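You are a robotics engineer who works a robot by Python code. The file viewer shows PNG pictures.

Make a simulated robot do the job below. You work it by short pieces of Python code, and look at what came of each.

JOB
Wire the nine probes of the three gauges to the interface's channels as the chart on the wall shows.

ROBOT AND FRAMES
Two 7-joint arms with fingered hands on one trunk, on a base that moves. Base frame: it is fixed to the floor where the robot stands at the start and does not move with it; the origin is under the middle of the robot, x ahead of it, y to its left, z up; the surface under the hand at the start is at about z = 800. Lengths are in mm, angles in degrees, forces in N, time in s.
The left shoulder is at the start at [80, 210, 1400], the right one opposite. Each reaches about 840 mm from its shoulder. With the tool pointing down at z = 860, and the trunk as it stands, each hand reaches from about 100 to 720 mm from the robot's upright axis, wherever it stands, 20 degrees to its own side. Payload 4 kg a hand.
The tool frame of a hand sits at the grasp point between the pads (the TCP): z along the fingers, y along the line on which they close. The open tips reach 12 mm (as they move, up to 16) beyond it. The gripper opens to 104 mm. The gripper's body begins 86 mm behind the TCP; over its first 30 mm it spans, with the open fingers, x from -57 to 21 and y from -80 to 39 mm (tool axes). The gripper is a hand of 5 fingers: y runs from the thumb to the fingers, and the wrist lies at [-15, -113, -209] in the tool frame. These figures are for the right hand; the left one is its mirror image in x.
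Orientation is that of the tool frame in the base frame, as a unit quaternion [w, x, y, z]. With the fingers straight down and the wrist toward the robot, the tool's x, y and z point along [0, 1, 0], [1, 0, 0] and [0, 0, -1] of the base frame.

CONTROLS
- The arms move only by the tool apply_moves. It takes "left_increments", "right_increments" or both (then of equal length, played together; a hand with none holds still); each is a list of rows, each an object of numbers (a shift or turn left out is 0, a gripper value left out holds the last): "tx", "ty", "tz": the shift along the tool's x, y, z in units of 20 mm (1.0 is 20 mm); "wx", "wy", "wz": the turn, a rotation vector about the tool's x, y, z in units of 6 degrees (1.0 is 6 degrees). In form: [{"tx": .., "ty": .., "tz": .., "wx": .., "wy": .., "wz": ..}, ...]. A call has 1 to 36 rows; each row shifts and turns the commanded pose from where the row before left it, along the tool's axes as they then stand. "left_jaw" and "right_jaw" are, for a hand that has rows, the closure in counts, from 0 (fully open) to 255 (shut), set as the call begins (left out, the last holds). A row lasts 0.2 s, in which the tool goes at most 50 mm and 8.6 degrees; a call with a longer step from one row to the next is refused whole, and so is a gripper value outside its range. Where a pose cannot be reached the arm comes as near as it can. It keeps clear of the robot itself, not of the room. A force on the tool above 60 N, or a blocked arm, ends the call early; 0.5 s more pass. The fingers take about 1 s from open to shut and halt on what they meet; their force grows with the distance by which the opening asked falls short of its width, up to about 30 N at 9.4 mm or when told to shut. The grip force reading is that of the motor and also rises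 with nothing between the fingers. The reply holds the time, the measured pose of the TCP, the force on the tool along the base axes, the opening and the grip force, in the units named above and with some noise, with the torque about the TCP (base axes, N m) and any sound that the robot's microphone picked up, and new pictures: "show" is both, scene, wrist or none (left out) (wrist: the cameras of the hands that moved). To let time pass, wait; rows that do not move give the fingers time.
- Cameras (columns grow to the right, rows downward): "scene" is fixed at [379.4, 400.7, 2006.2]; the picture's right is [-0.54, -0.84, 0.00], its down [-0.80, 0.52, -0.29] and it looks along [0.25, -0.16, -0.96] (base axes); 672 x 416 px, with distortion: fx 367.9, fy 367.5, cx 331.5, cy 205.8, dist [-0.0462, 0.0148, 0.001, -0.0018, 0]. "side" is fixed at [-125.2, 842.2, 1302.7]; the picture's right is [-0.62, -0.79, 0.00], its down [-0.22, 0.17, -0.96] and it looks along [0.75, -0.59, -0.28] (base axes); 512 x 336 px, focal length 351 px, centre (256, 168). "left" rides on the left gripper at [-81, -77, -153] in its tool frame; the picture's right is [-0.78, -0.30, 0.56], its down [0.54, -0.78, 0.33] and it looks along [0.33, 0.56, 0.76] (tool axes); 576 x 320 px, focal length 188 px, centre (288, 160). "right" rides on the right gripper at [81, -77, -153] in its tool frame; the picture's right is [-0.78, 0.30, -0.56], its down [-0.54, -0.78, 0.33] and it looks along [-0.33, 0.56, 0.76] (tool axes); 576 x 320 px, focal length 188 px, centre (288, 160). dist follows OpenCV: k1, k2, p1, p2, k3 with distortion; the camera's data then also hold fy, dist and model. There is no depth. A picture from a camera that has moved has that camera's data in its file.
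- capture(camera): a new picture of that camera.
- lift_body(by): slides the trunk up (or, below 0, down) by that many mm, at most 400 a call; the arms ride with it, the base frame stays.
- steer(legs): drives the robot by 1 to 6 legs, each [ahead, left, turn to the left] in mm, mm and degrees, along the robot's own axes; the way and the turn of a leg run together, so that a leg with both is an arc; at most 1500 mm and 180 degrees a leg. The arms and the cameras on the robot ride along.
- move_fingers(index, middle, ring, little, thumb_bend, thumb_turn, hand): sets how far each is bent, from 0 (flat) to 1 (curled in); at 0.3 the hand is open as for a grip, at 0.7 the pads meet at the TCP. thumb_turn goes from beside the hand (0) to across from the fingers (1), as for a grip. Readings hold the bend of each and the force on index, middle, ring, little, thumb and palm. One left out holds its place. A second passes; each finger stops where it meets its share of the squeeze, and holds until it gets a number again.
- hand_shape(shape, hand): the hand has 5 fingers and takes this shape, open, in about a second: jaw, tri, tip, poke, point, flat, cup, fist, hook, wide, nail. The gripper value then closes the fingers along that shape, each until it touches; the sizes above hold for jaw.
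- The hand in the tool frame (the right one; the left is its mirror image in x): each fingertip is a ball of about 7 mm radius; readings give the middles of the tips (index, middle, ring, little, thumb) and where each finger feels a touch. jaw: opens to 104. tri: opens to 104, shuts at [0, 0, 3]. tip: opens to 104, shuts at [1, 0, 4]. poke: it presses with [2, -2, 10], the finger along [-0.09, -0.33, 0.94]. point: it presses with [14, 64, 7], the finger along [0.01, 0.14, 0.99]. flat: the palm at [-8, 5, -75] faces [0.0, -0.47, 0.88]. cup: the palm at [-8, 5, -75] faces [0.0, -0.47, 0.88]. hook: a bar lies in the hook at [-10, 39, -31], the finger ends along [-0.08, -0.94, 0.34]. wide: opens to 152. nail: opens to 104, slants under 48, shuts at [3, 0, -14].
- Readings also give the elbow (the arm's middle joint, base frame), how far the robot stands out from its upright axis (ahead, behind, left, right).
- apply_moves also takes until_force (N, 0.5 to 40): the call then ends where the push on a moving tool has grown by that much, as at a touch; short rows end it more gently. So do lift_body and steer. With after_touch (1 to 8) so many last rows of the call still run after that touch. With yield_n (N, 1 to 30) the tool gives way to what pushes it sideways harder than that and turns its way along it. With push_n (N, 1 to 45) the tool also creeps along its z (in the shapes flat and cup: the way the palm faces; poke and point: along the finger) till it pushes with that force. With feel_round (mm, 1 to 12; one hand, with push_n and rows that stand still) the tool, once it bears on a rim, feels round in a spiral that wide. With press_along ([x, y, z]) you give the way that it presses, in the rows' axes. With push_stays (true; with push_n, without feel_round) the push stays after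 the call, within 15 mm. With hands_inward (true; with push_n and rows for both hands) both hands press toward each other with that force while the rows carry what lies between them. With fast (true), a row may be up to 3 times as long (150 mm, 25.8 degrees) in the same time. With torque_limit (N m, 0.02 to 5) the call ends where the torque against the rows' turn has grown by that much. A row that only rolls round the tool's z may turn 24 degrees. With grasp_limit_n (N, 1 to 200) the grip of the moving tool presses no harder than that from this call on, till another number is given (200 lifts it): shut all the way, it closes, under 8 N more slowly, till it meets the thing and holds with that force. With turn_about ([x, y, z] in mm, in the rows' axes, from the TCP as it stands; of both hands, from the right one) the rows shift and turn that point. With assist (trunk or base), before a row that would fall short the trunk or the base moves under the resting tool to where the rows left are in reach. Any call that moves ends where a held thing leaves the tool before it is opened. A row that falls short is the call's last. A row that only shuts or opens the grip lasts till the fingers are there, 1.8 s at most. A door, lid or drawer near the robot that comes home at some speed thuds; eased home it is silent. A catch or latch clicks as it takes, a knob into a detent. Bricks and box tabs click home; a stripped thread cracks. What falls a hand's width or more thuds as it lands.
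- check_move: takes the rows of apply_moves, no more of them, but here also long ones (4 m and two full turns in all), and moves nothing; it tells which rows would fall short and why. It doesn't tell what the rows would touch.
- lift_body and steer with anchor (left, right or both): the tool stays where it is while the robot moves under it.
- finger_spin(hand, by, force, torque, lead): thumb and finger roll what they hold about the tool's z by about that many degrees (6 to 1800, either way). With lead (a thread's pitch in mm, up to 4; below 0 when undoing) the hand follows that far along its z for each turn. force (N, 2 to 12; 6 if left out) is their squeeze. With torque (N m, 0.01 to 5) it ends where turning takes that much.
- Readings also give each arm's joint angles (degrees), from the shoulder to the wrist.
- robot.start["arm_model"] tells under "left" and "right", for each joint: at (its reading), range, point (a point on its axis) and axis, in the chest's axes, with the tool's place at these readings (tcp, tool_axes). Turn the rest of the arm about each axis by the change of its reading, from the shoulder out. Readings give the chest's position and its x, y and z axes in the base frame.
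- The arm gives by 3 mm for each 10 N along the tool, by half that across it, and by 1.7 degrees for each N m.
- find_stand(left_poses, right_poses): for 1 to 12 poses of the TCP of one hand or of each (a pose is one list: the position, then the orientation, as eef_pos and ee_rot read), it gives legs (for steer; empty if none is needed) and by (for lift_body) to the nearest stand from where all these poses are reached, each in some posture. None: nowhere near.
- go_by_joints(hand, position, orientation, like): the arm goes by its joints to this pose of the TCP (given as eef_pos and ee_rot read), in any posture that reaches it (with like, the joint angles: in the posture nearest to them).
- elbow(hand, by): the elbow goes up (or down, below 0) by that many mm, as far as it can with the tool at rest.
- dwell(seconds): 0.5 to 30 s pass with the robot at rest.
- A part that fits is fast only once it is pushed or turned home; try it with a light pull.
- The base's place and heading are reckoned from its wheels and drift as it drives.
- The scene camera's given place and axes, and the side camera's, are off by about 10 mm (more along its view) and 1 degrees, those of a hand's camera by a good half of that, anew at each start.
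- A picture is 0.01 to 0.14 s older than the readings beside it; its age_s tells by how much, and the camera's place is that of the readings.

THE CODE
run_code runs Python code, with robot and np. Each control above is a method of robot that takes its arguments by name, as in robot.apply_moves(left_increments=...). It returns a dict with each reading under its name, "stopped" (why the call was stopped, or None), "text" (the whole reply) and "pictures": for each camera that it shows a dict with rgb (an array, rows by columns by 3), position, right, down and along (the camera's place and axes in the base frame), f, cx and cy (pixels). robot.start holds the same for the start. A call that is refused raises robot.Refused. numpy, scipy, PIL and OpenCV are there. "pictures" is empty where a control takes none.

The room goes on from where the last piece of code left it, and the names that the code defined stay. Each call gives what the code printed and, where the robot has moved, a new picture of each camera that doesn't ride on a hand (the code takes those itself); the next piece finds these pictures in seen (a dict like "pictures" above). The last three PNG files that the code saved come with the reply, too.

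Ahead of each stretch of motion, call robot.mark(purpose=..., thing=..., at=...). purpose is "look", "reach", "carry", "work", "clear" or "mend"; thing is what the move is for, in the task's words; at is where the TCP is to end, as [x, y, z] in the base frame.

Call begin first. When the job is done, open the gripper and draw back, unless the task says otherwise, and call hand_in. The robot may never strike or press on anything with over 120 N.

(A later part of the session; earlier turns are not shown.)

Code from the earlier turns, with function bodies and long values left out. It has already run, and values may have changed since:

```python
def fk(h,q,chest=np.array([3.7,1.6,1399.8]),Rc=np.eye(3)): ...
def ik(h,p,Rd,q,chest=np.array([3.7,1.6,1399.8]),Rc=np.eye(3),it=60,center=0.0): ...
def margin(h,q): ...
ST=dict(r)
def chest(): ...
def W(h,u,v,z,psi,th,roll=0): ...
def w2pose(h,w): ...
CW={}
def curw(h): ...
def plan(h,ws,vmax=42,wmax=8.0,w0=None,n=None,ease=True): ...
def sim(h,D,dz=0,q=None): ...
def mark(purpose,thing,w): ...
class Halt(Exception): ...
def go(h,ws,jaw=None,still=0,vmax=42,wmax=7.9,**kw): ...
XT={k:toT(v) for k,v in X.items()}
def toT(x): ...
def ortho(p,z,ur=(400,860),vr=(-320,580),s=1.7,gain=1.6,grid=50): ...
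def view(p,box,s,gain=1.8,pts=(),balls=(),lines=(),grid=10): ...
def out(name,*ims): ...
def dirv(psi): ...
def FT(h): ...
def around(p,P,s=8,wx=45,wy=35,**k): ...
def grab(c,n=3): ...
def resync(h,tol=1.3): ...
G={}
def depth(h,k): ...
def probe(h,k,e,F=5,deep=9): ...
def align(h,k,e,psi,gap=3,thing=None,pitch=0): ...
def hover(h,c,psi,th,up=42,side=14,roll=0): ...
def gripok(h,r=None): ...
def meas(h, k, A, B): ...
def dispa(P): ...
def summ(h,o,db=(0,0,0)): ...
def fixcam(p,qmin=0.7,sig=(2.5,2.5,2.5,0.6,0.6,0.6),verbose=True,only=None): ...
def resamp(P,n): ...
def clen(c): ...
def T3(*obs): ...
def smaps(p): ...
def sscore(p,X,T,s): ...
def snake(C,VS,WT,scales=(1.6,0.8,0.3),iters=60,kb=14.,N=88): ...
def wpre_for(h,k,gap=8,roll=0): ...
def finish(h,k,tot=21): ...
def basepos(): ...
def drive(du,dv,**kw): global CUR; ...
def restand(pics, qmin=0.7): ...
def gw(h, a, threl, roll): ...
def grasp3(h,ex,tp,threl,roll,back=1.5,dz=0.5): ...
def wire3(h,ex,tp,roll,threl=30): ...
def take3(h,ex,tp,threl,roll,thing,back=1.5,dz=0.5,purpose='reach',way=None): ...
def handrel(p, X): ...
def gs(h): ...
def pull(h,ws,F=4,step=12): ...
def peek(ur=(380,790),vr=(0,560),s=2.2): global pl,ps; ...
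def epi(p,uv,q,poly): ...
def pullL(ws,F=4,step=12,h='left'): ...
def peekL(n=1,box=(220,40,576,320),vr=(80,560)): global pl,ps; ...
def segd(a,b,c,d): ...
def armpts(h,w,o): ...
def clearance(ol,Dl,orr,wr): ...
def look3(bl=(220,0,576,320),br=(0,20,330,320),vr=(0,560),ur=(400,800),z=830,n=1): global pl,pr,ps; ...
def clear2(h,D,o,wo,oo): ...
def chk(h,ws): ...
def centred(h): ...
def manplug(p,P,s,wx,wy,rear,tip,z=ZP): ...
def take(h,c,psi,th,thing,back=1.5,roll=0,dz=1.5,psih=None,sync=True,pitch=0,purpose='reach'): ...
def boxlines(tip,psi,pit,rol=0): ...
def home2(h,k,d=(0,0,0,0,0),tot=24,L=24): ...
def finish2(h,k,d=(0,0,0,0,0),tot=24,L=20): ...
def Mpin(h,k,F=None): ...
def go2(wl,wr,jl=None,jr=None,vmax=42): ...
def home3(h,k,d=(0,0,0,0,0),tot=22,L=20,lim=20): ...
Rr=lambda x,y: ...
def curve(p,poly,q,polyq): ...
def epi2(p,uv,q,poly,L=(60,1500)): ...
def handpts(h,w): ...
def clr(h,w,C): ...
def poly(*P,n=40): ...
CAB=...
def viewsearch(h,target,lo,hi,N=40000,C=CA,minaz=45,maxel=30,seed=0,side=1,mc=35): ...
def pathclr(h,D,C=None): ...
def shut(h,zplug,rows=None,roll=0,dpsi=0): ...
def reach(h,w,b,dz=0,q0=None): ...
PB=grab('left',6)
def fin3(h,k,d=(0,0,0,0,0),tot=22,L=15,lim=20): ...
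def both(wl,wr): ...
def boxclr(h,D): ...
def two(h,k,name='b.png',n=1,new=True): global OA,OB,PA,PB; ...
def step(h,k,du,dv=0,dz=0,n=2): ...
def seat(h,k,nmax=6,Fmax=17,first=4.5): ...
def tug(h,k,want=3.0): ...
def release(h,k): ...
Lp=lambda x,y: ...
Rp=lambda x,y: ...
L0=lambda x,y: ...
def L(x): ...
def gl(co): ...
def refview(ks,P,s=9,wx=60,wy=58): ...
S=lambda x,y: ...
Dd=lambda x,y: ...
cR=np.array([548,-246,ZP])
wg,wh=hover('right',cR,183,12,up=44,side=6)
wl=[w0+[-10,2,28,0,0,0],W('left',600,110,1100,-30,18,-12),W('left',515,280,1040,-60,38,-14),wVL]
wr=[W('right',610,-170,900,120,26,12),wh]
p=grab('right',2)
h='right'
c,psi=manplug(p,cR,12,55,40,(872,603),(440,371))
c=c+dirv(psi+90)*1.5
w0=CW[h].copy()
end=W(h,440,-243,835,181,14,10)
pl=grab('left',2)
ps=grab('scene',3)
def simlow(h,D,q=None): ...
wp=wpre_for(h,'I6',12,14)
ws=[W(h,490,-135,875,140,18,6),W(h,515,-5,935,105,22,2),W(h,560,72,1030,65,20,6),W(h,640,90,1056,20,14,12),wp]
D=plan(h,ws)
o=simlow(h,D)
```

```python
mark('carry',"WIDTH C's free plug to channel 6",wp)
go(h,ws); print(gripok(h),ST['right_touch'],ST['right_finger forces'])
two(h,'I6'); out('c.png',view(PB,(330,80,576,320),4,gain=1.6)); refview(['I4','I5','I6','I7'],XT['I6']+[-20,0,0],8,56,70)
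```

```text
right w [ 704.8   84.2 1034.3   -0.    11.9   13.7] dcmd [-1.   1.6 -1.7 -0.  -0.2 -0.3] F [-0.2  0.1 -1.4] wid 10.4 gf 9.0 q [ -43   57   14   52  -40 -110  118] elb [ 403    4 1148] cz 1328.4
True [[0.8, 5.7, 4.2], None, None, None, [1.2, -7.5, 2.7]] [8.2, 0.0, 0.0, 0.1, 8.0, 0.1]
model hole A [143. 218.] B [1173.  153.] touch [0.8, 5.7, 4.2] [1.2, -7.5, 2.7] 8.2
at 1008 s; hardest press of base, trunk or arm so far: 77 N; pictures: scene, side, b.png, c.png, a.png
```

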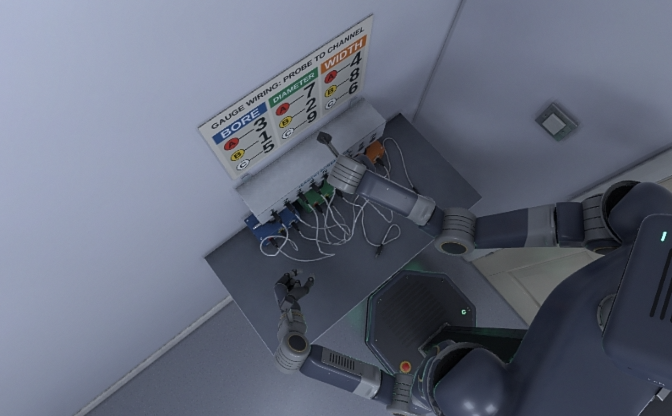

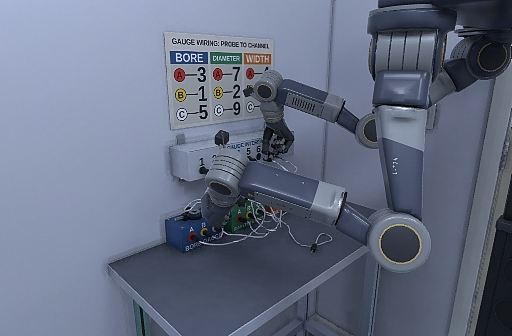

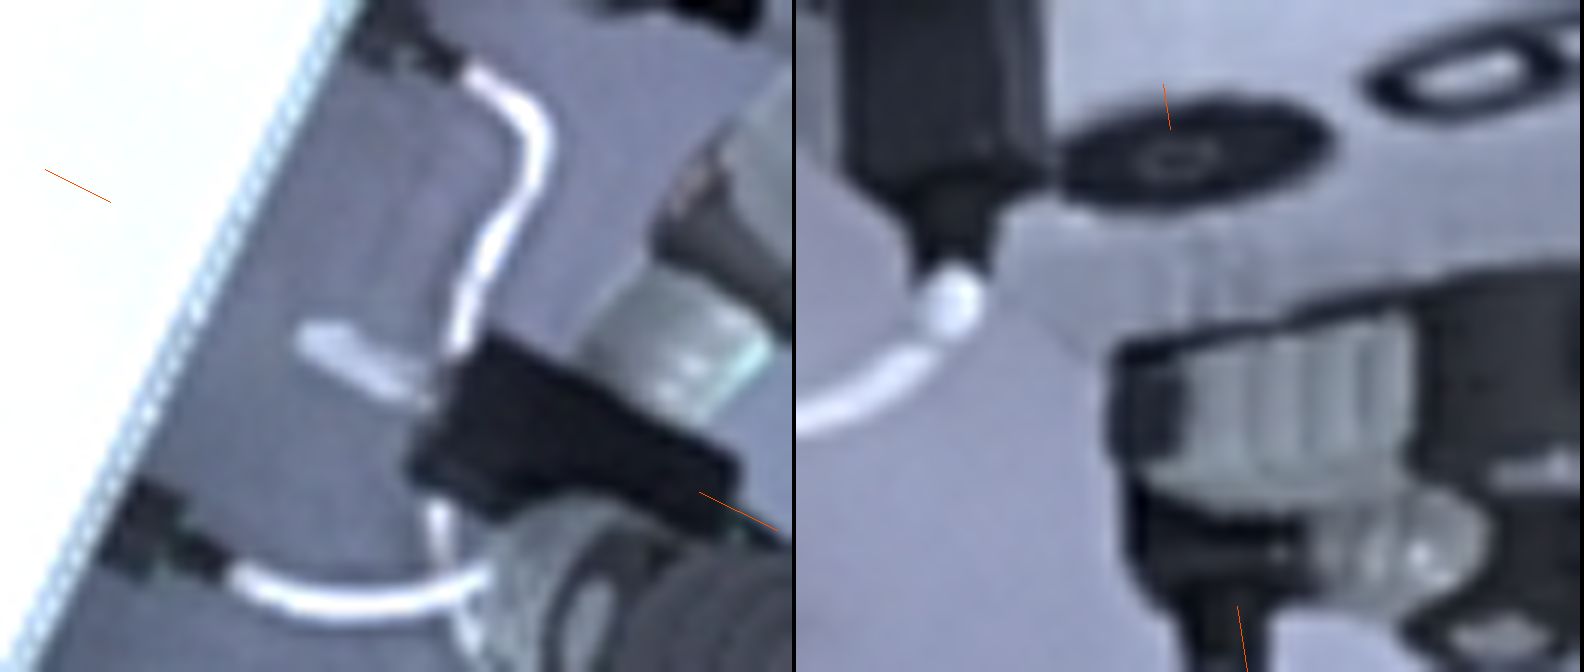

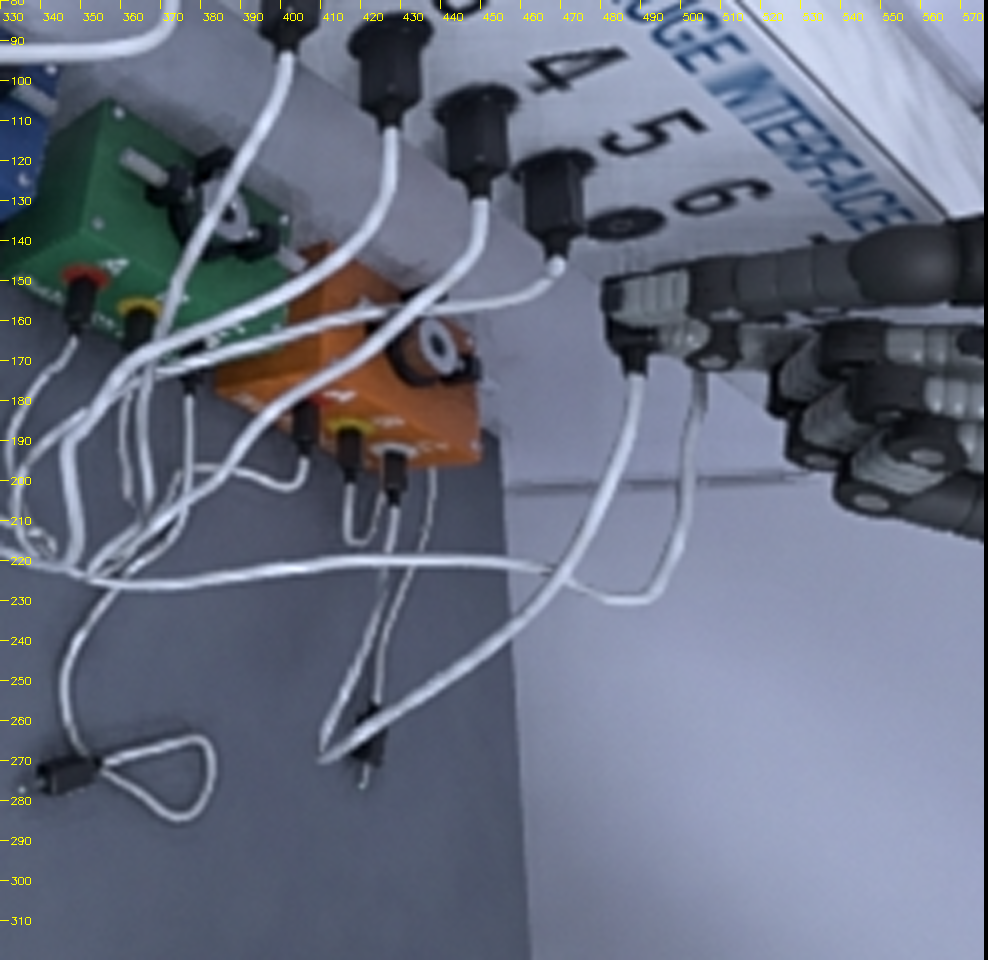

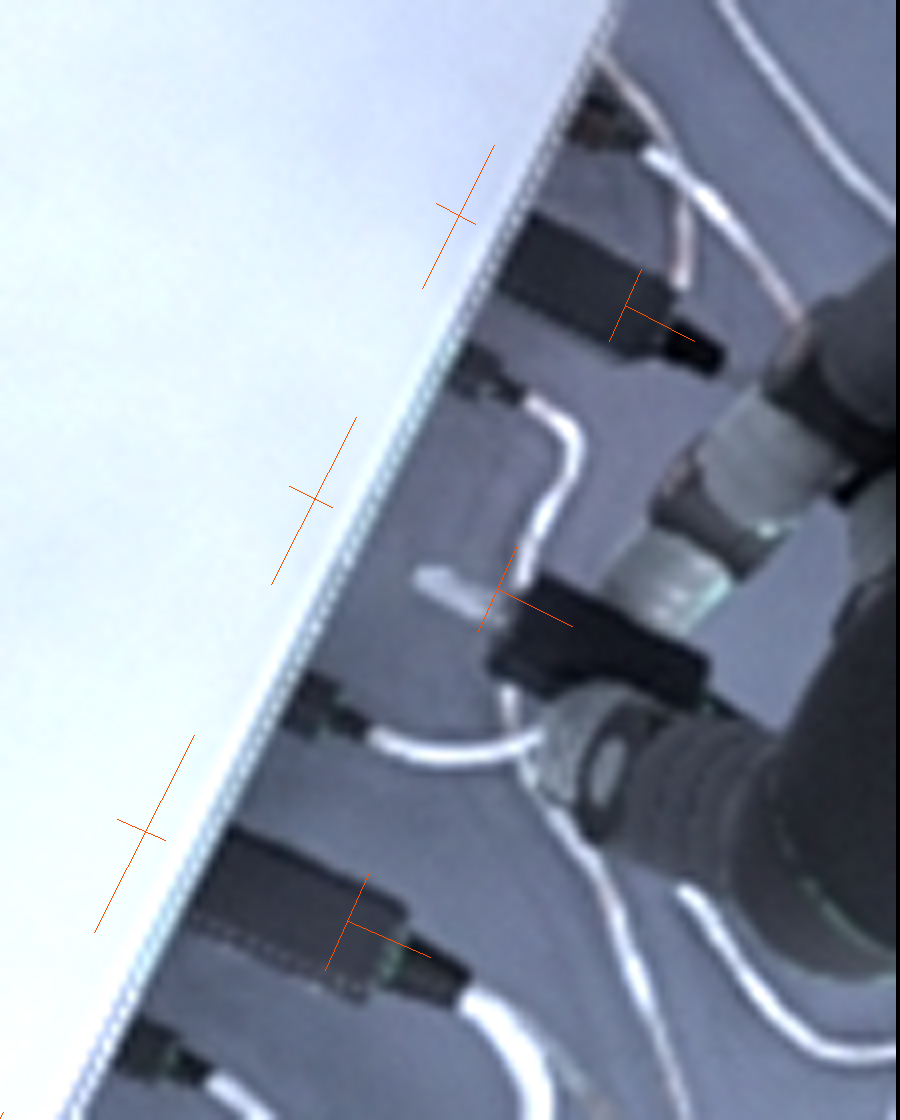

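```python
e,psi,pit=meas(h,'I6',[(191,259),(298,334),(790,583)],[(1178,158),(1198,234),(1226,665)])
align(h,'I6',e,psi*0.8,2.5,pitch=min(pit*0.7,1.0)); two(h,'I6')
```

```text
tip [-10.9   1.8   0.5] res [ 0.1 -0.  -0.  -0. ] psi -0.1 pitch 2.7
right w [ 712.1   82.4 1036.3    0.2   11.    13.9] dcmd [-2.   1.7  0.2  0.1 -0.1 -0.1] F [-0.2  0.2 -1.3] wid 10.1 gf 9.3 q [ -41   58   15   50  -39 -109  117] elb [ 408    5 1156] cz 1328.4
model hole A [158. 221.] B [1165.  155.] touch [1.4, 6.1, 4.5] [1.2, -7.7, 2.7] 7.6
at 1010 s; hardest press of base, trunk or arm so far: 77 N; pictures: scene, side, b.png
```

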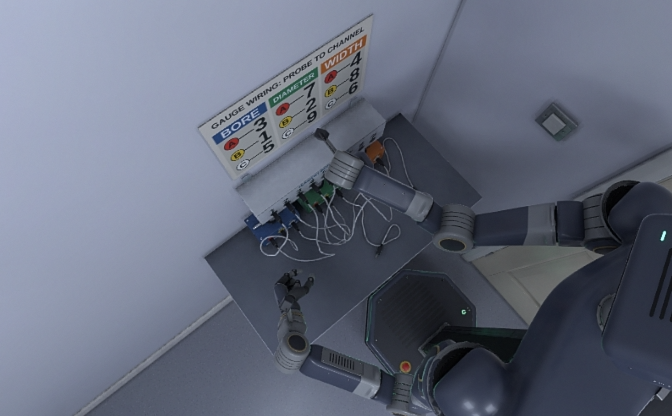

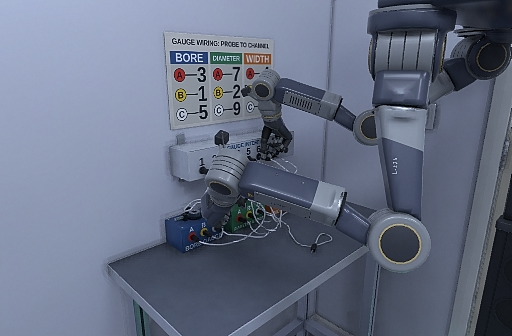

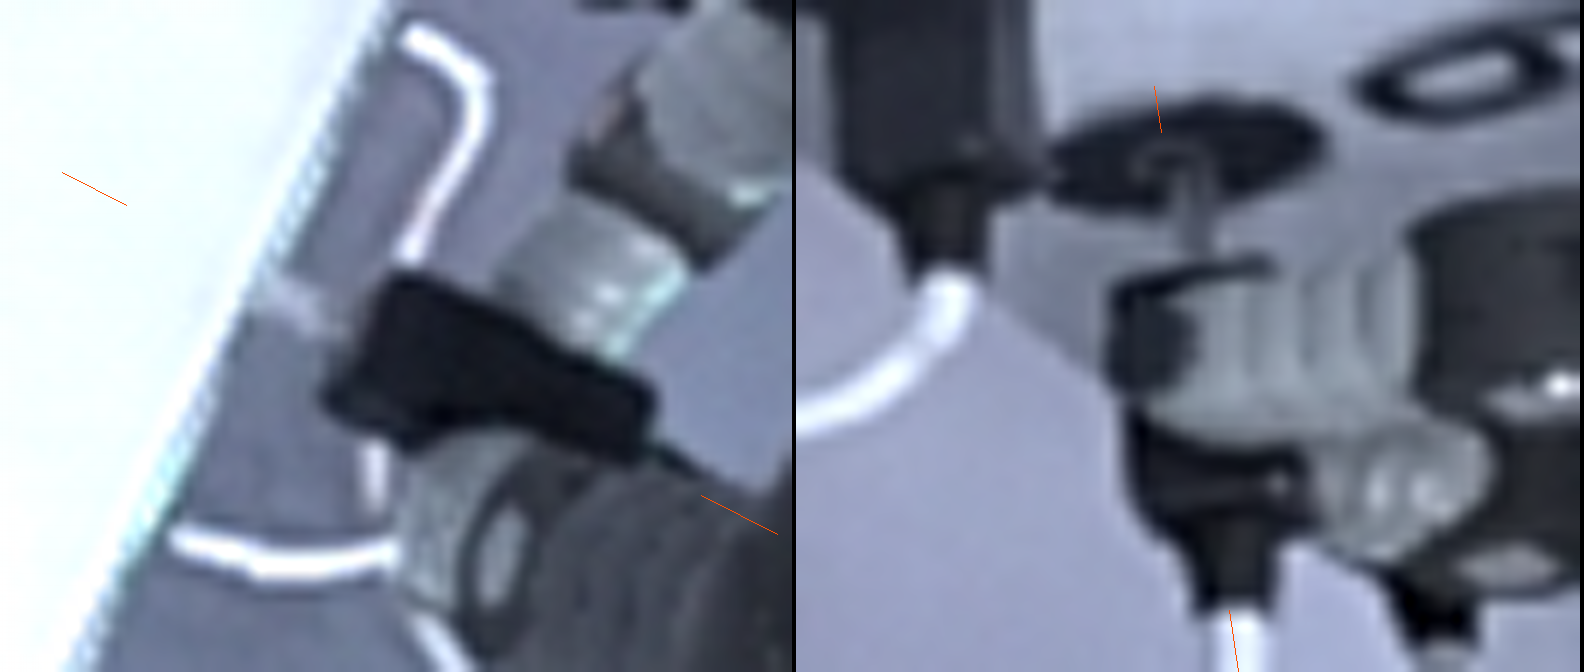

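```python
dep,r=probe(h,'I6',np.array([-2.3,0,1.1]),5,deep=10)
print(ST['right_touch'],Mpin(h,'I6'),FT(h))
if dep<4.5: two(h,'I6'); raise Halt('not in')
ok=seat(h,'I6',first=5.5); print(ok); two(h,'I6')
```

```text
right w [ 723.7   82.5 1034.9    0.2   11.    13.9] dcmd [-1.8  1.8 -0.1  0.1 -0.1 -0.1] F [-3.6 -0.7 -0.8] wid 9.7 gf 20.4 q [ -40   60   15   46  -39 -107  117] elb [ 419    7 1163] cz 1329.0
probe: tip depth 8.4 free 17.3
[[0.3, 6.3, 3.8], None, None, None, [0.1, -5.9, 0.9]] [ 18. -11.  25.] [-3.6 -0.7 -0.8]
  du,dv,dz 5.5 0.2 0.8
right w [ 726.6   82.6 1035.1    0.3   10.6   13.9] dcmd [-4.3  1.7 -0.6  0.2 -0.6 -0.1] F [-10.1  -0.5   0.1] wid 9.2 gf 19.8 q [ -40   61   15   44  -39 -107  117] elb [ 421    2 1169] cz 1329.4
  step -20.6 F [-10.1  -0.5   0.1] M [ -6.  63. -22.] 
   [1.2, 6.8, 3.6] [-0.8, -5.6, 2.4] 18.9
  du,dv,dz 3.0 0.9 1.8
right w [ 726.6   84.  1037.5   -0.1   10.4   13.8] dcmd [-7.4  2.2 -0.  -0.2 -0.7 -0.2] F [-12.8  -2.1  -0.5] wid 9.2 gf 19.6 q [ -40   62   15   43  -39 -107  118] elb [ 424    6 1170] cz 1329.4
  step -20.8 F [-12.8  -2.1  -0.5] M [ 29. -78. -27.] 
   [1.0, 7.2, 4.4] [-1.9, -5.5, 2.4] 18.7
  du,dv,dz 3.0 1.1 -1.0
   > heard: snap
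right w [ 731.4   83.8 1036.6   -0.1   10.5   13.8] dcmd [-5.6  0.9  0.1 -0.2 -0.6 -0.2] F [-12.2  -2.9  -1.7] wid 9.2 gf 20.5 q [ -39   63   15   41  -39 -106  118] elb [ 428    6 1178] cz 1329.4
  step -15.1 F [-12.2  -2.9  -1.7] M [-18. -79. -34.] snap
True
model hole A [160. 216.] B [1174.  151.] touch [1.0, 7.4, 2.9] [0.2, -4.5, 2.1] 20.0
at 1015 s; hardest press of base, trunk or arm so far: 77 N; pictures: scene, side, b.png
```

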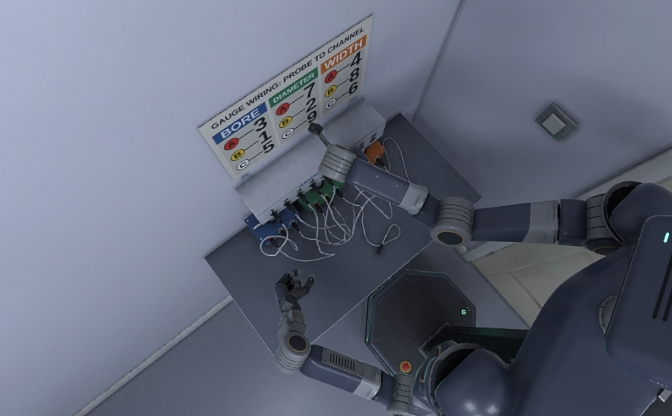

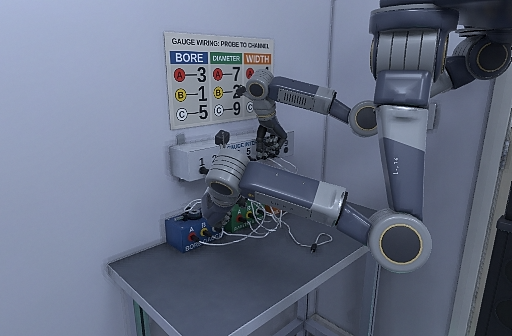

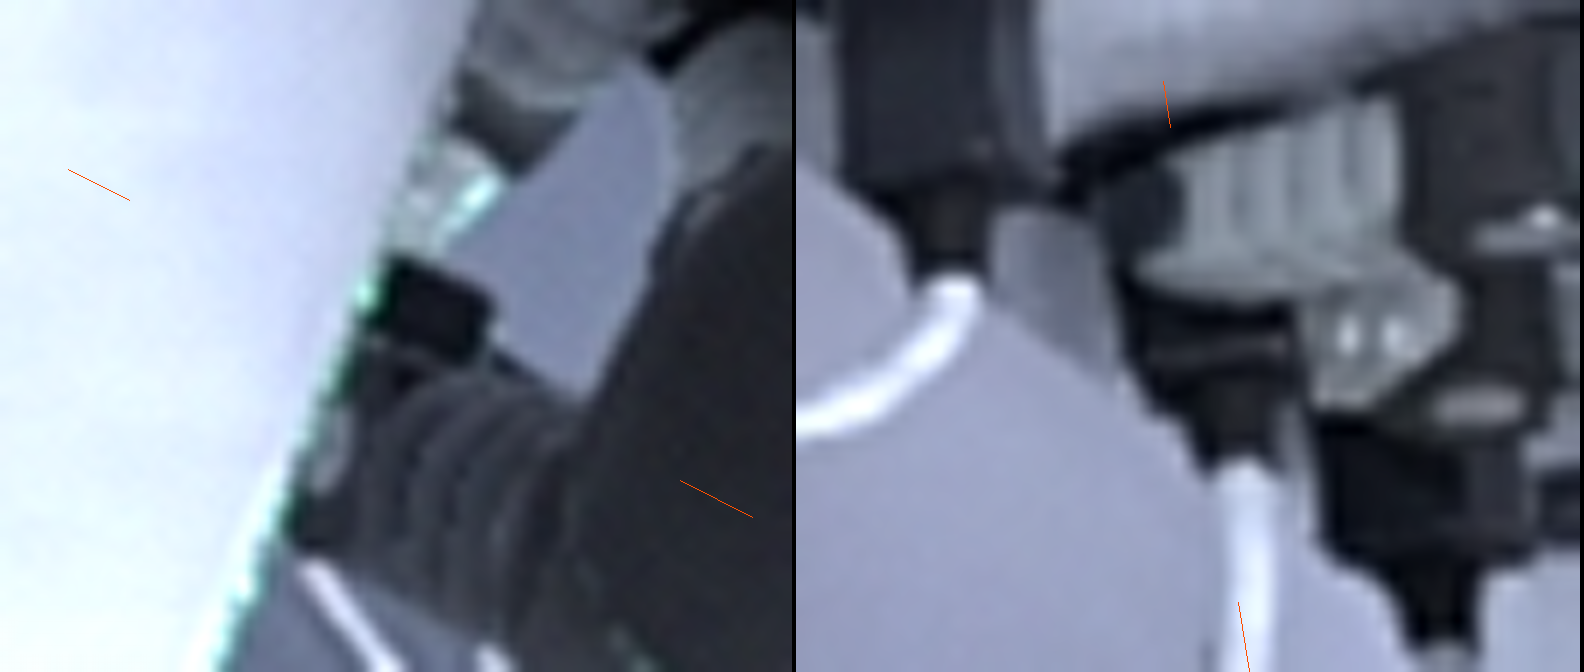

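```python
import inspect
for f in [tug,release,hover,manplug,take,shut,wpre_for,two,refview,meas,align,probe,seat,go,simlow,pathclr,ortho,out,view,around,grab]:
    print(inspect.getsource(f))
print(curw('right'), FT('right') if False else '')
```

```text
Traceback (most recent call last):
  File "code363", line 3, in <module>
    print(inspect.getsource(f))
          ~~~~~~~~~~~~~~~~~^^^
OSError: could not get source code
at 1015 s; hardest press of base, trunk or arm so far: 77 N; pictures: none, as the robot has not moved
```

```python
print(FT('right'), depth('right','I6'))
ok=tug('right','I6'); print(ok)
```

```text
[-12.2  -2.9  -1.7] -15.127420249693614
right w [ 727.8   82.9 1036.     0.3   11.1   14. ] dcmd [ 0.6  1.3  1.2  0.2 -0.1 -0. ] F [ 0.8  0.1 -1.6] wid 11.3 gf 16.0 q [ -40   61   15   45  -39 -107  117] elb [ 420    2 1167] cz 1330.2
tug 9.7 F [ 0.8  0.1 -1.6] moved -3.5
Traceback (most recent call last):
  File "code366", line 2, in <module>
    ok=tug('right','I6'); print(ok)
Halt: pull gave no force
at 1016 s; hardest press of base, trunk or arm so far: 77 N; pictures: scene, side
```

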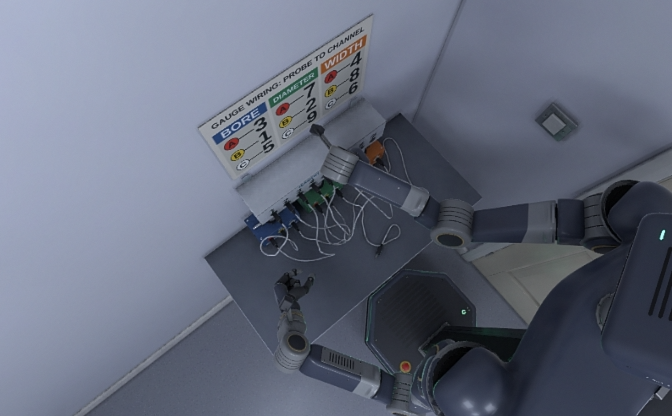

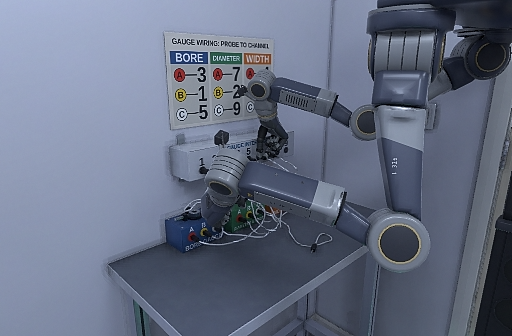

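```python
print(depth('right','I6'), ST['right_touch'])
mark('work','plug in channel 6: light check pull',curw('right')+[-2,0,0,0,0,0])
step('right','I6',-2.5); print(ST['right_touch'],ST['right_finger forces'])
two('right','I6')
```

```text
-17.292184467296806 [[1.0, 6.3, 2.5], None, None, None, [2.8, -6.1, 2.6]]
right w [ 726.9   83.8 1036.2    0.4   11.3   14.1] dcmd [2.2 2.3 1.4 0.3 0.2 0.1] F [ 6.8 -0.1 -1.2] wid 8.8 gf 19.7 q [ -40   60   14   46  -39 -107  117] elb [ 418    1 1165] cz 1328.3
  step -17.2 F [ 6.8 -0.1 -1.2] M [  4. -48.  53.] 
[[3.1, 6.5, 4.4], None, None, None, [3.7, -5.3, 3.2]] [17.5, 0.0, 0.0, 0.0, 18.2, 0.0]
model hole A [160. 222.] B [1160.  143.] touch [3.1, 6.5, 4.4] [3.7, -5.3, 3.2] 17.5
at 1017 s; hardest press of base, trunk or arm so far: 77 N; pictures: scene, side, b.png
```

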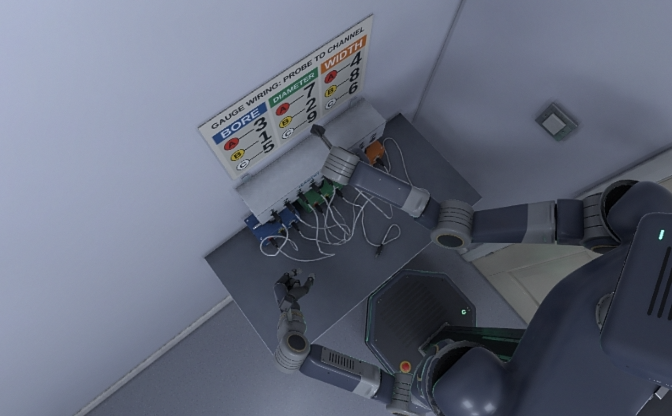

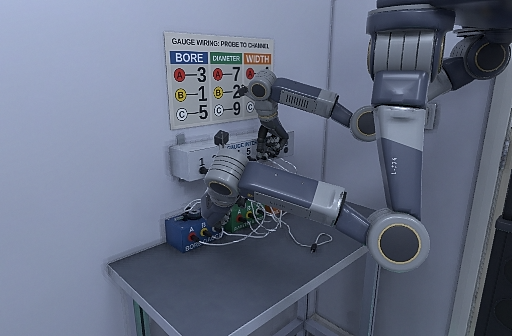

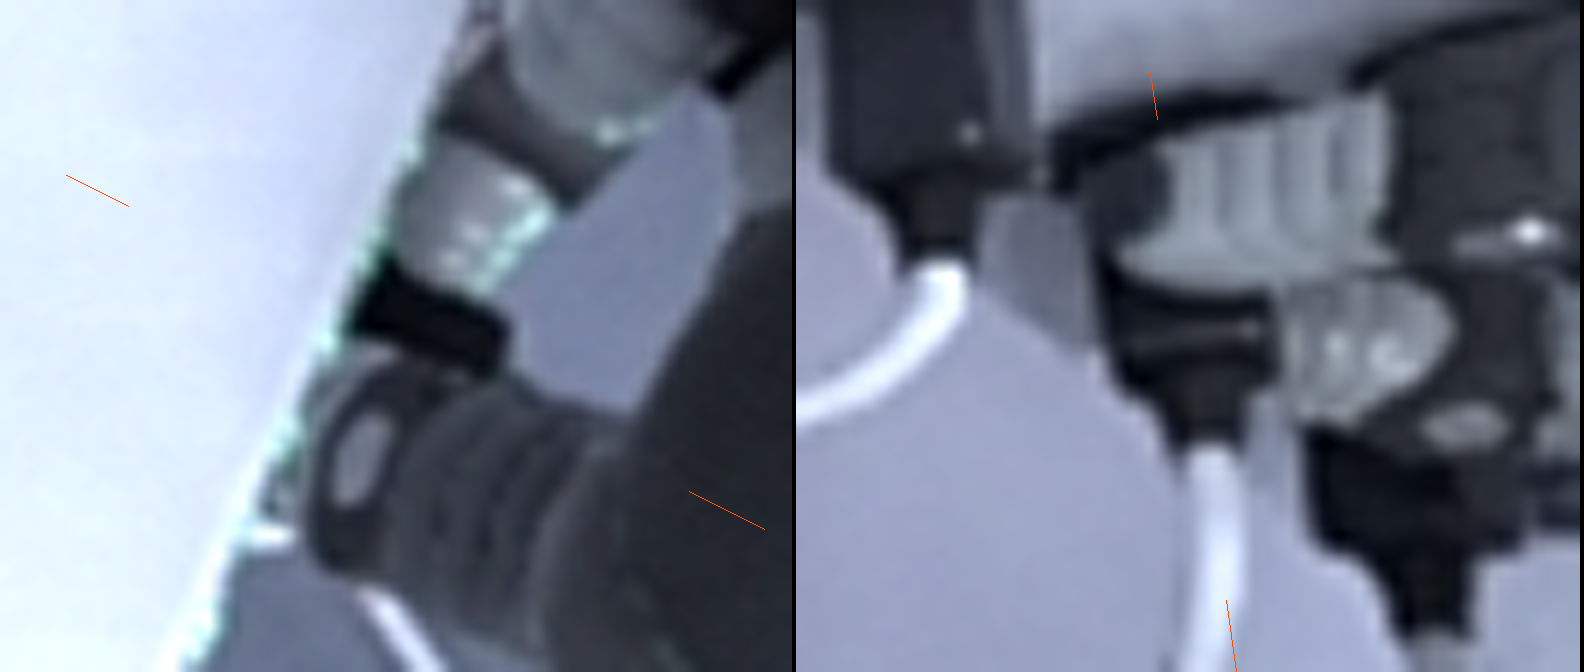

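```python
release('right','I6')
pl=grab('left',3); ps=grab('scene',3); pr=grab('right',2)
print(curw('right'))
out('a.png',ortho(pl,807,(400,860),(-320,300),1.7),ortho(ps,807,(400,860),(-320,300),1.7,gain=2.0))
out('b.png',view(pl,(0,0,576,320),2.6,gain=1.6,grid=50))
```

```text
released 27.3 [-0.3  1.4  0.2] None
[ 727.1   83.8 1036.5    0.4   11.3   13.9]
at 1020 s; hardest press of base, trunk or arm so far: 77 N; pictures: scene, side, b.png
```

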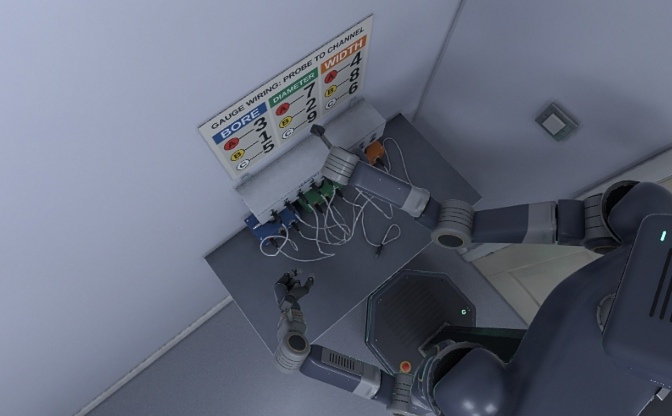

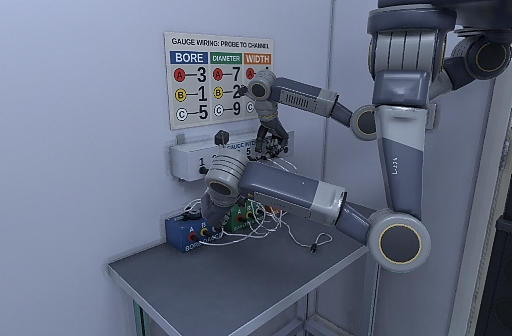

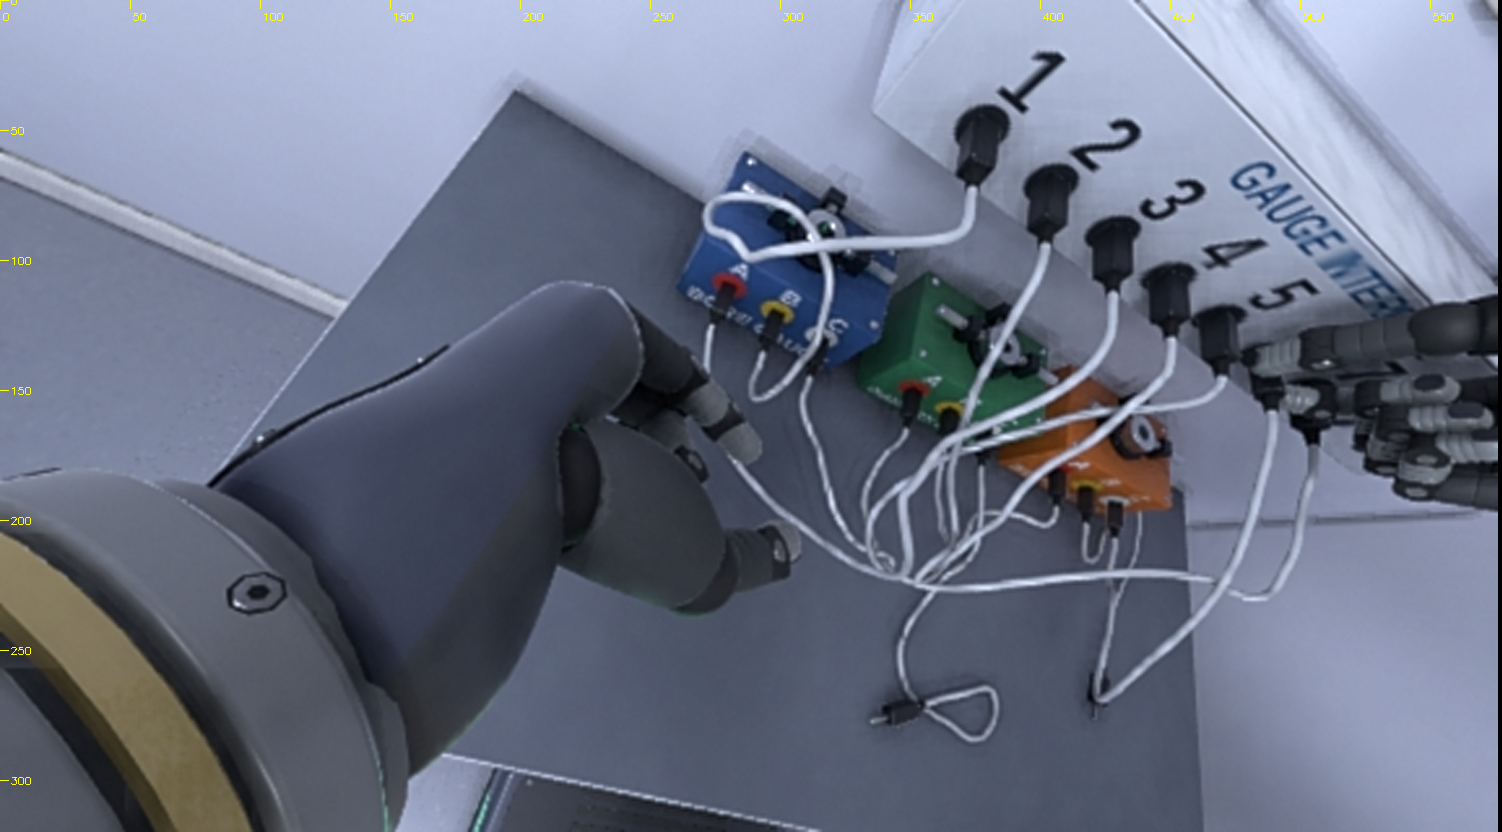

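```python
pd=grab('side',4)
out('a.png',view(pd,(220,130,350,270),7,gain=1.7),view(ps,(320,130,430,270),7,gain=2.2))
out('b.png',view(pl,(320,130,540,310),5.5,gain=1.6))
out('c.png',view(pr,(0,0,576,320),2.6,gain=1.6,grid=50))
print(CAB.keys() if isinstance(CAB,dict) else type(CAB))
for k in CAB: print(k,np.round(np.array(CAB[k])).astype(int).tolist())
```

```text
dict_keys(['L4', 'L3', 'L2', 'L1', 'M3', 'M2', 'M1'])
L4 [[710, 216, 1031], [699, 214, 1032], [688, 214, 1031], [677, 216, 1027], [669, 220, 1021], [662, 225, 1015], [655, 231, 1008], [648, 238, 1002], [641, 244, 996], [632, 251, 993], [623, 257, 990], [613, 261, 987], [602, 262, 983], [593, 260, 978], [585, 254, 972], [579, 248, 965], [574, 242, 957], [570, 237, 947], [568, 235, 936], [567, 238, 925], [568, 243, 915], [570, 249, 906], [572, 257, 898], [575, 265, 891], [579, 273, 884], [583, 281, 877], [588, 289, 872], [594, 297, 867], [601, 305, 862], [608, 313, 858], [616, 320, 855], [625, 327, 853], [634, 333, 851], [644, 338, 850], [655, 342, 849], [665, 345, 848], [676, 348, 847], [688, 349, 847], [699, 350, 846], [710, 350, 845]]
L3 [[710, 170, 843], [701, 176, 838], [691, 180, 835], [680, 184, 834], [669, 188, 833], [658, 191, 833], [647, 194, 834], [635, 196, 836], [624, 197, 838], [613, 197, 841], [602, 196, 846], [593, 192, 852], [587, 186, 859], [584, 179, 867], [583, 170, 876], [583, 162, 884], [583, 154, 892], [583, 145, 900], [583, 137, 908], [583, 128, 916], [583, 120, 924], [584, 112, 932], [585, 103, 940], [587, 95, 948], [588, 87, 956], [591, 79, 964], [594, 71, 972], [598, 64, 980], [602, 57, 988], [608, 50, 996], [615, 44, 1003], [623, 39, 1010], [632, 36, 1015], [643, 33, 1020], [653, 32, 1024], [665, 32, 1027], [676, 33, 1029], [687, 35, 1030], [699, 37, 1031], [710, 40, 1031]]
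L2 [[710, 128, 1031], [701, 127, 1023], [693, 128, 1016], [685, 133, 1009], [678, 139, 1002], [672, 147, 997], [666, 155, 991], [661, 164, 986], [656, 173, 981], [651, 182, 975], [646, 191, 970], [641, 199, 964], [636, 208, 958], [631, 215, 951], [625, 221, 943], [619, 225, 934], [613, 226, 925], [607, 223, 915], [602, 218, 907], [597, 212, 898], [593, 206, 889], [589, 200, 881], [586, 193, 872], [585, 190, 861], [589, 196, 852], [595, 205, 849], [601, 214, 847], [608, 224, 846], [615, 233, 845], [621, 242, 845], [629, 251, 845], [636, 259, 845], [645, 267, 846], [653, 275, 846], [663, 281, 847], [673, 286, 847], [685, 287, 847], [695, 283, 846], [704, 276, 845], [710, 266, 843]]
L1 [[710, 304, 1031], [699, 302, 1031], [689, 301, 1031], [678, 302, 1029], [668, 305, 1025], [660, 310, 1020], [654, 316, 1014], [650, 324, 1008], [647, 333, 1002], [647, 342, 996], [648, 351, 990], [651, 360, 985], [655, 369, 980], [659, 378, 976], [665, 386, 973], [672, 394, 970], [679, 401, 967], [688, 407, 964], [698, 410, 961], [705, 404, 958], [708, 394, 956], [709, 384, 954], [708, 373, 952], [706, 363, 949], [704, 353, 946], [701, 343, 942], [697, 334, 936], [693, 326, 930], [689, 320, 923], [684, 314, 915], [679, 309, 907], [675, 305, 898], [671, 303, 888], [669, 301, 878], [668, 300, 867], [672, 300, 857], [679, 302, 849], [689, 304, 845], [699, 306, 843], [710, 308, 843]]
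M3 [[710, 260, 1031], [698, 259, 1028], [689, 257, 1021], [683, 253, 1012], [677, 249, 1003], [671, 244, 993], [666, 240, 984], [661, 235, 974], [656, 230, 964], [651, 225, 954], [647, 219, 945], [644, 213, 935], [640, 206, 926], [638, 197, 918], [637, 188, 911], [636, 178, 904], [635, 168, 897], [632, 159, 891], [626, 151, 885], [617, 146, 879], [606, 144, 875], [595, 147, 871], [586, 155, 869], [581, 165, 869], [579, 177, 870], [582, 188, 870], [593, 187, 866], [603, 181, 863], [612, 174, 860], [621, 167, 858], [630, 160, 855], [639, 152, 852], [648, 145, 850], [657, 137, 847], [666, 130, 845], [676, 123, 843], [686, 117, 841], [697, 113, 839], [707, 117, 840], [710, 128, 843]]
M2 [[710, -10, 843], [698, -9, 845], [688, -3, 845], [681, 7, 844], [678, 18, 842], [676, 29, 839], [675, 41, 836], [673, 52, 833], [669, 62, 829], [663, 72, 825], [655, 81, 822], [646, 88, 820], [637, 96, 819], [628, 103, 819], [619, 111, 820], [611, 119, 824], [605, 128, 828], [599, 137, 835], [595, 145, 842], [592, 153, 850], [590, 160, 860], [590, 165, 870], [592, 169, 882], [595, 170, 893], [599, 171, 904], [603, 171, 915], [608, 170, 926], [613, 170, 937], [618, 170, 948], [623, 170, 958], [629, 170, 969], [635, 170, 979], [641, 171, 989], [649, 171, 998], [657, 172, 1007], [666, 172, 1015], [676, 172, 1021], [687, 173, 1026], [698, 172, 1029], [710, 172, 1031]]
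M1 [[710, 86, 843], [701, 79, 846], [692, 72, 847], [682, 66, 848], [671, 62, 847], [660, 60, 844], [649, 60, 840], [639, 63, 835], [630, 66, 830], [620, 71, 825], [611, 77, 820], [602, 83, 816], [593, 90, 813], [584, 96, 810], [574, 102, 808], [564, 107, 806], [553, 110, 805], [541, 109, 804], [531, 104, 804], [522, 96, 804], [515, 87, 804], [508, 77, 804], [503, 67, 804], [498, 56, 804], [495, 45, 804], [495, 33, 804], [498, 22, 804], [506, 14, 804], [517, 9, 804], [528, 6, 804], [540, 5, 804], [551, 8, 804], [559, 16, 805], [559, 27, 805], [555, 38, 806], [548, 48, 806], [541, 56, 807], [533, 65, 807], [524, 73, 808], [515, 80, 808]]
at 1020 s; hardest press of base, trunk or arm so far: 77 N; pictures: a.png, b.png, c.png
```

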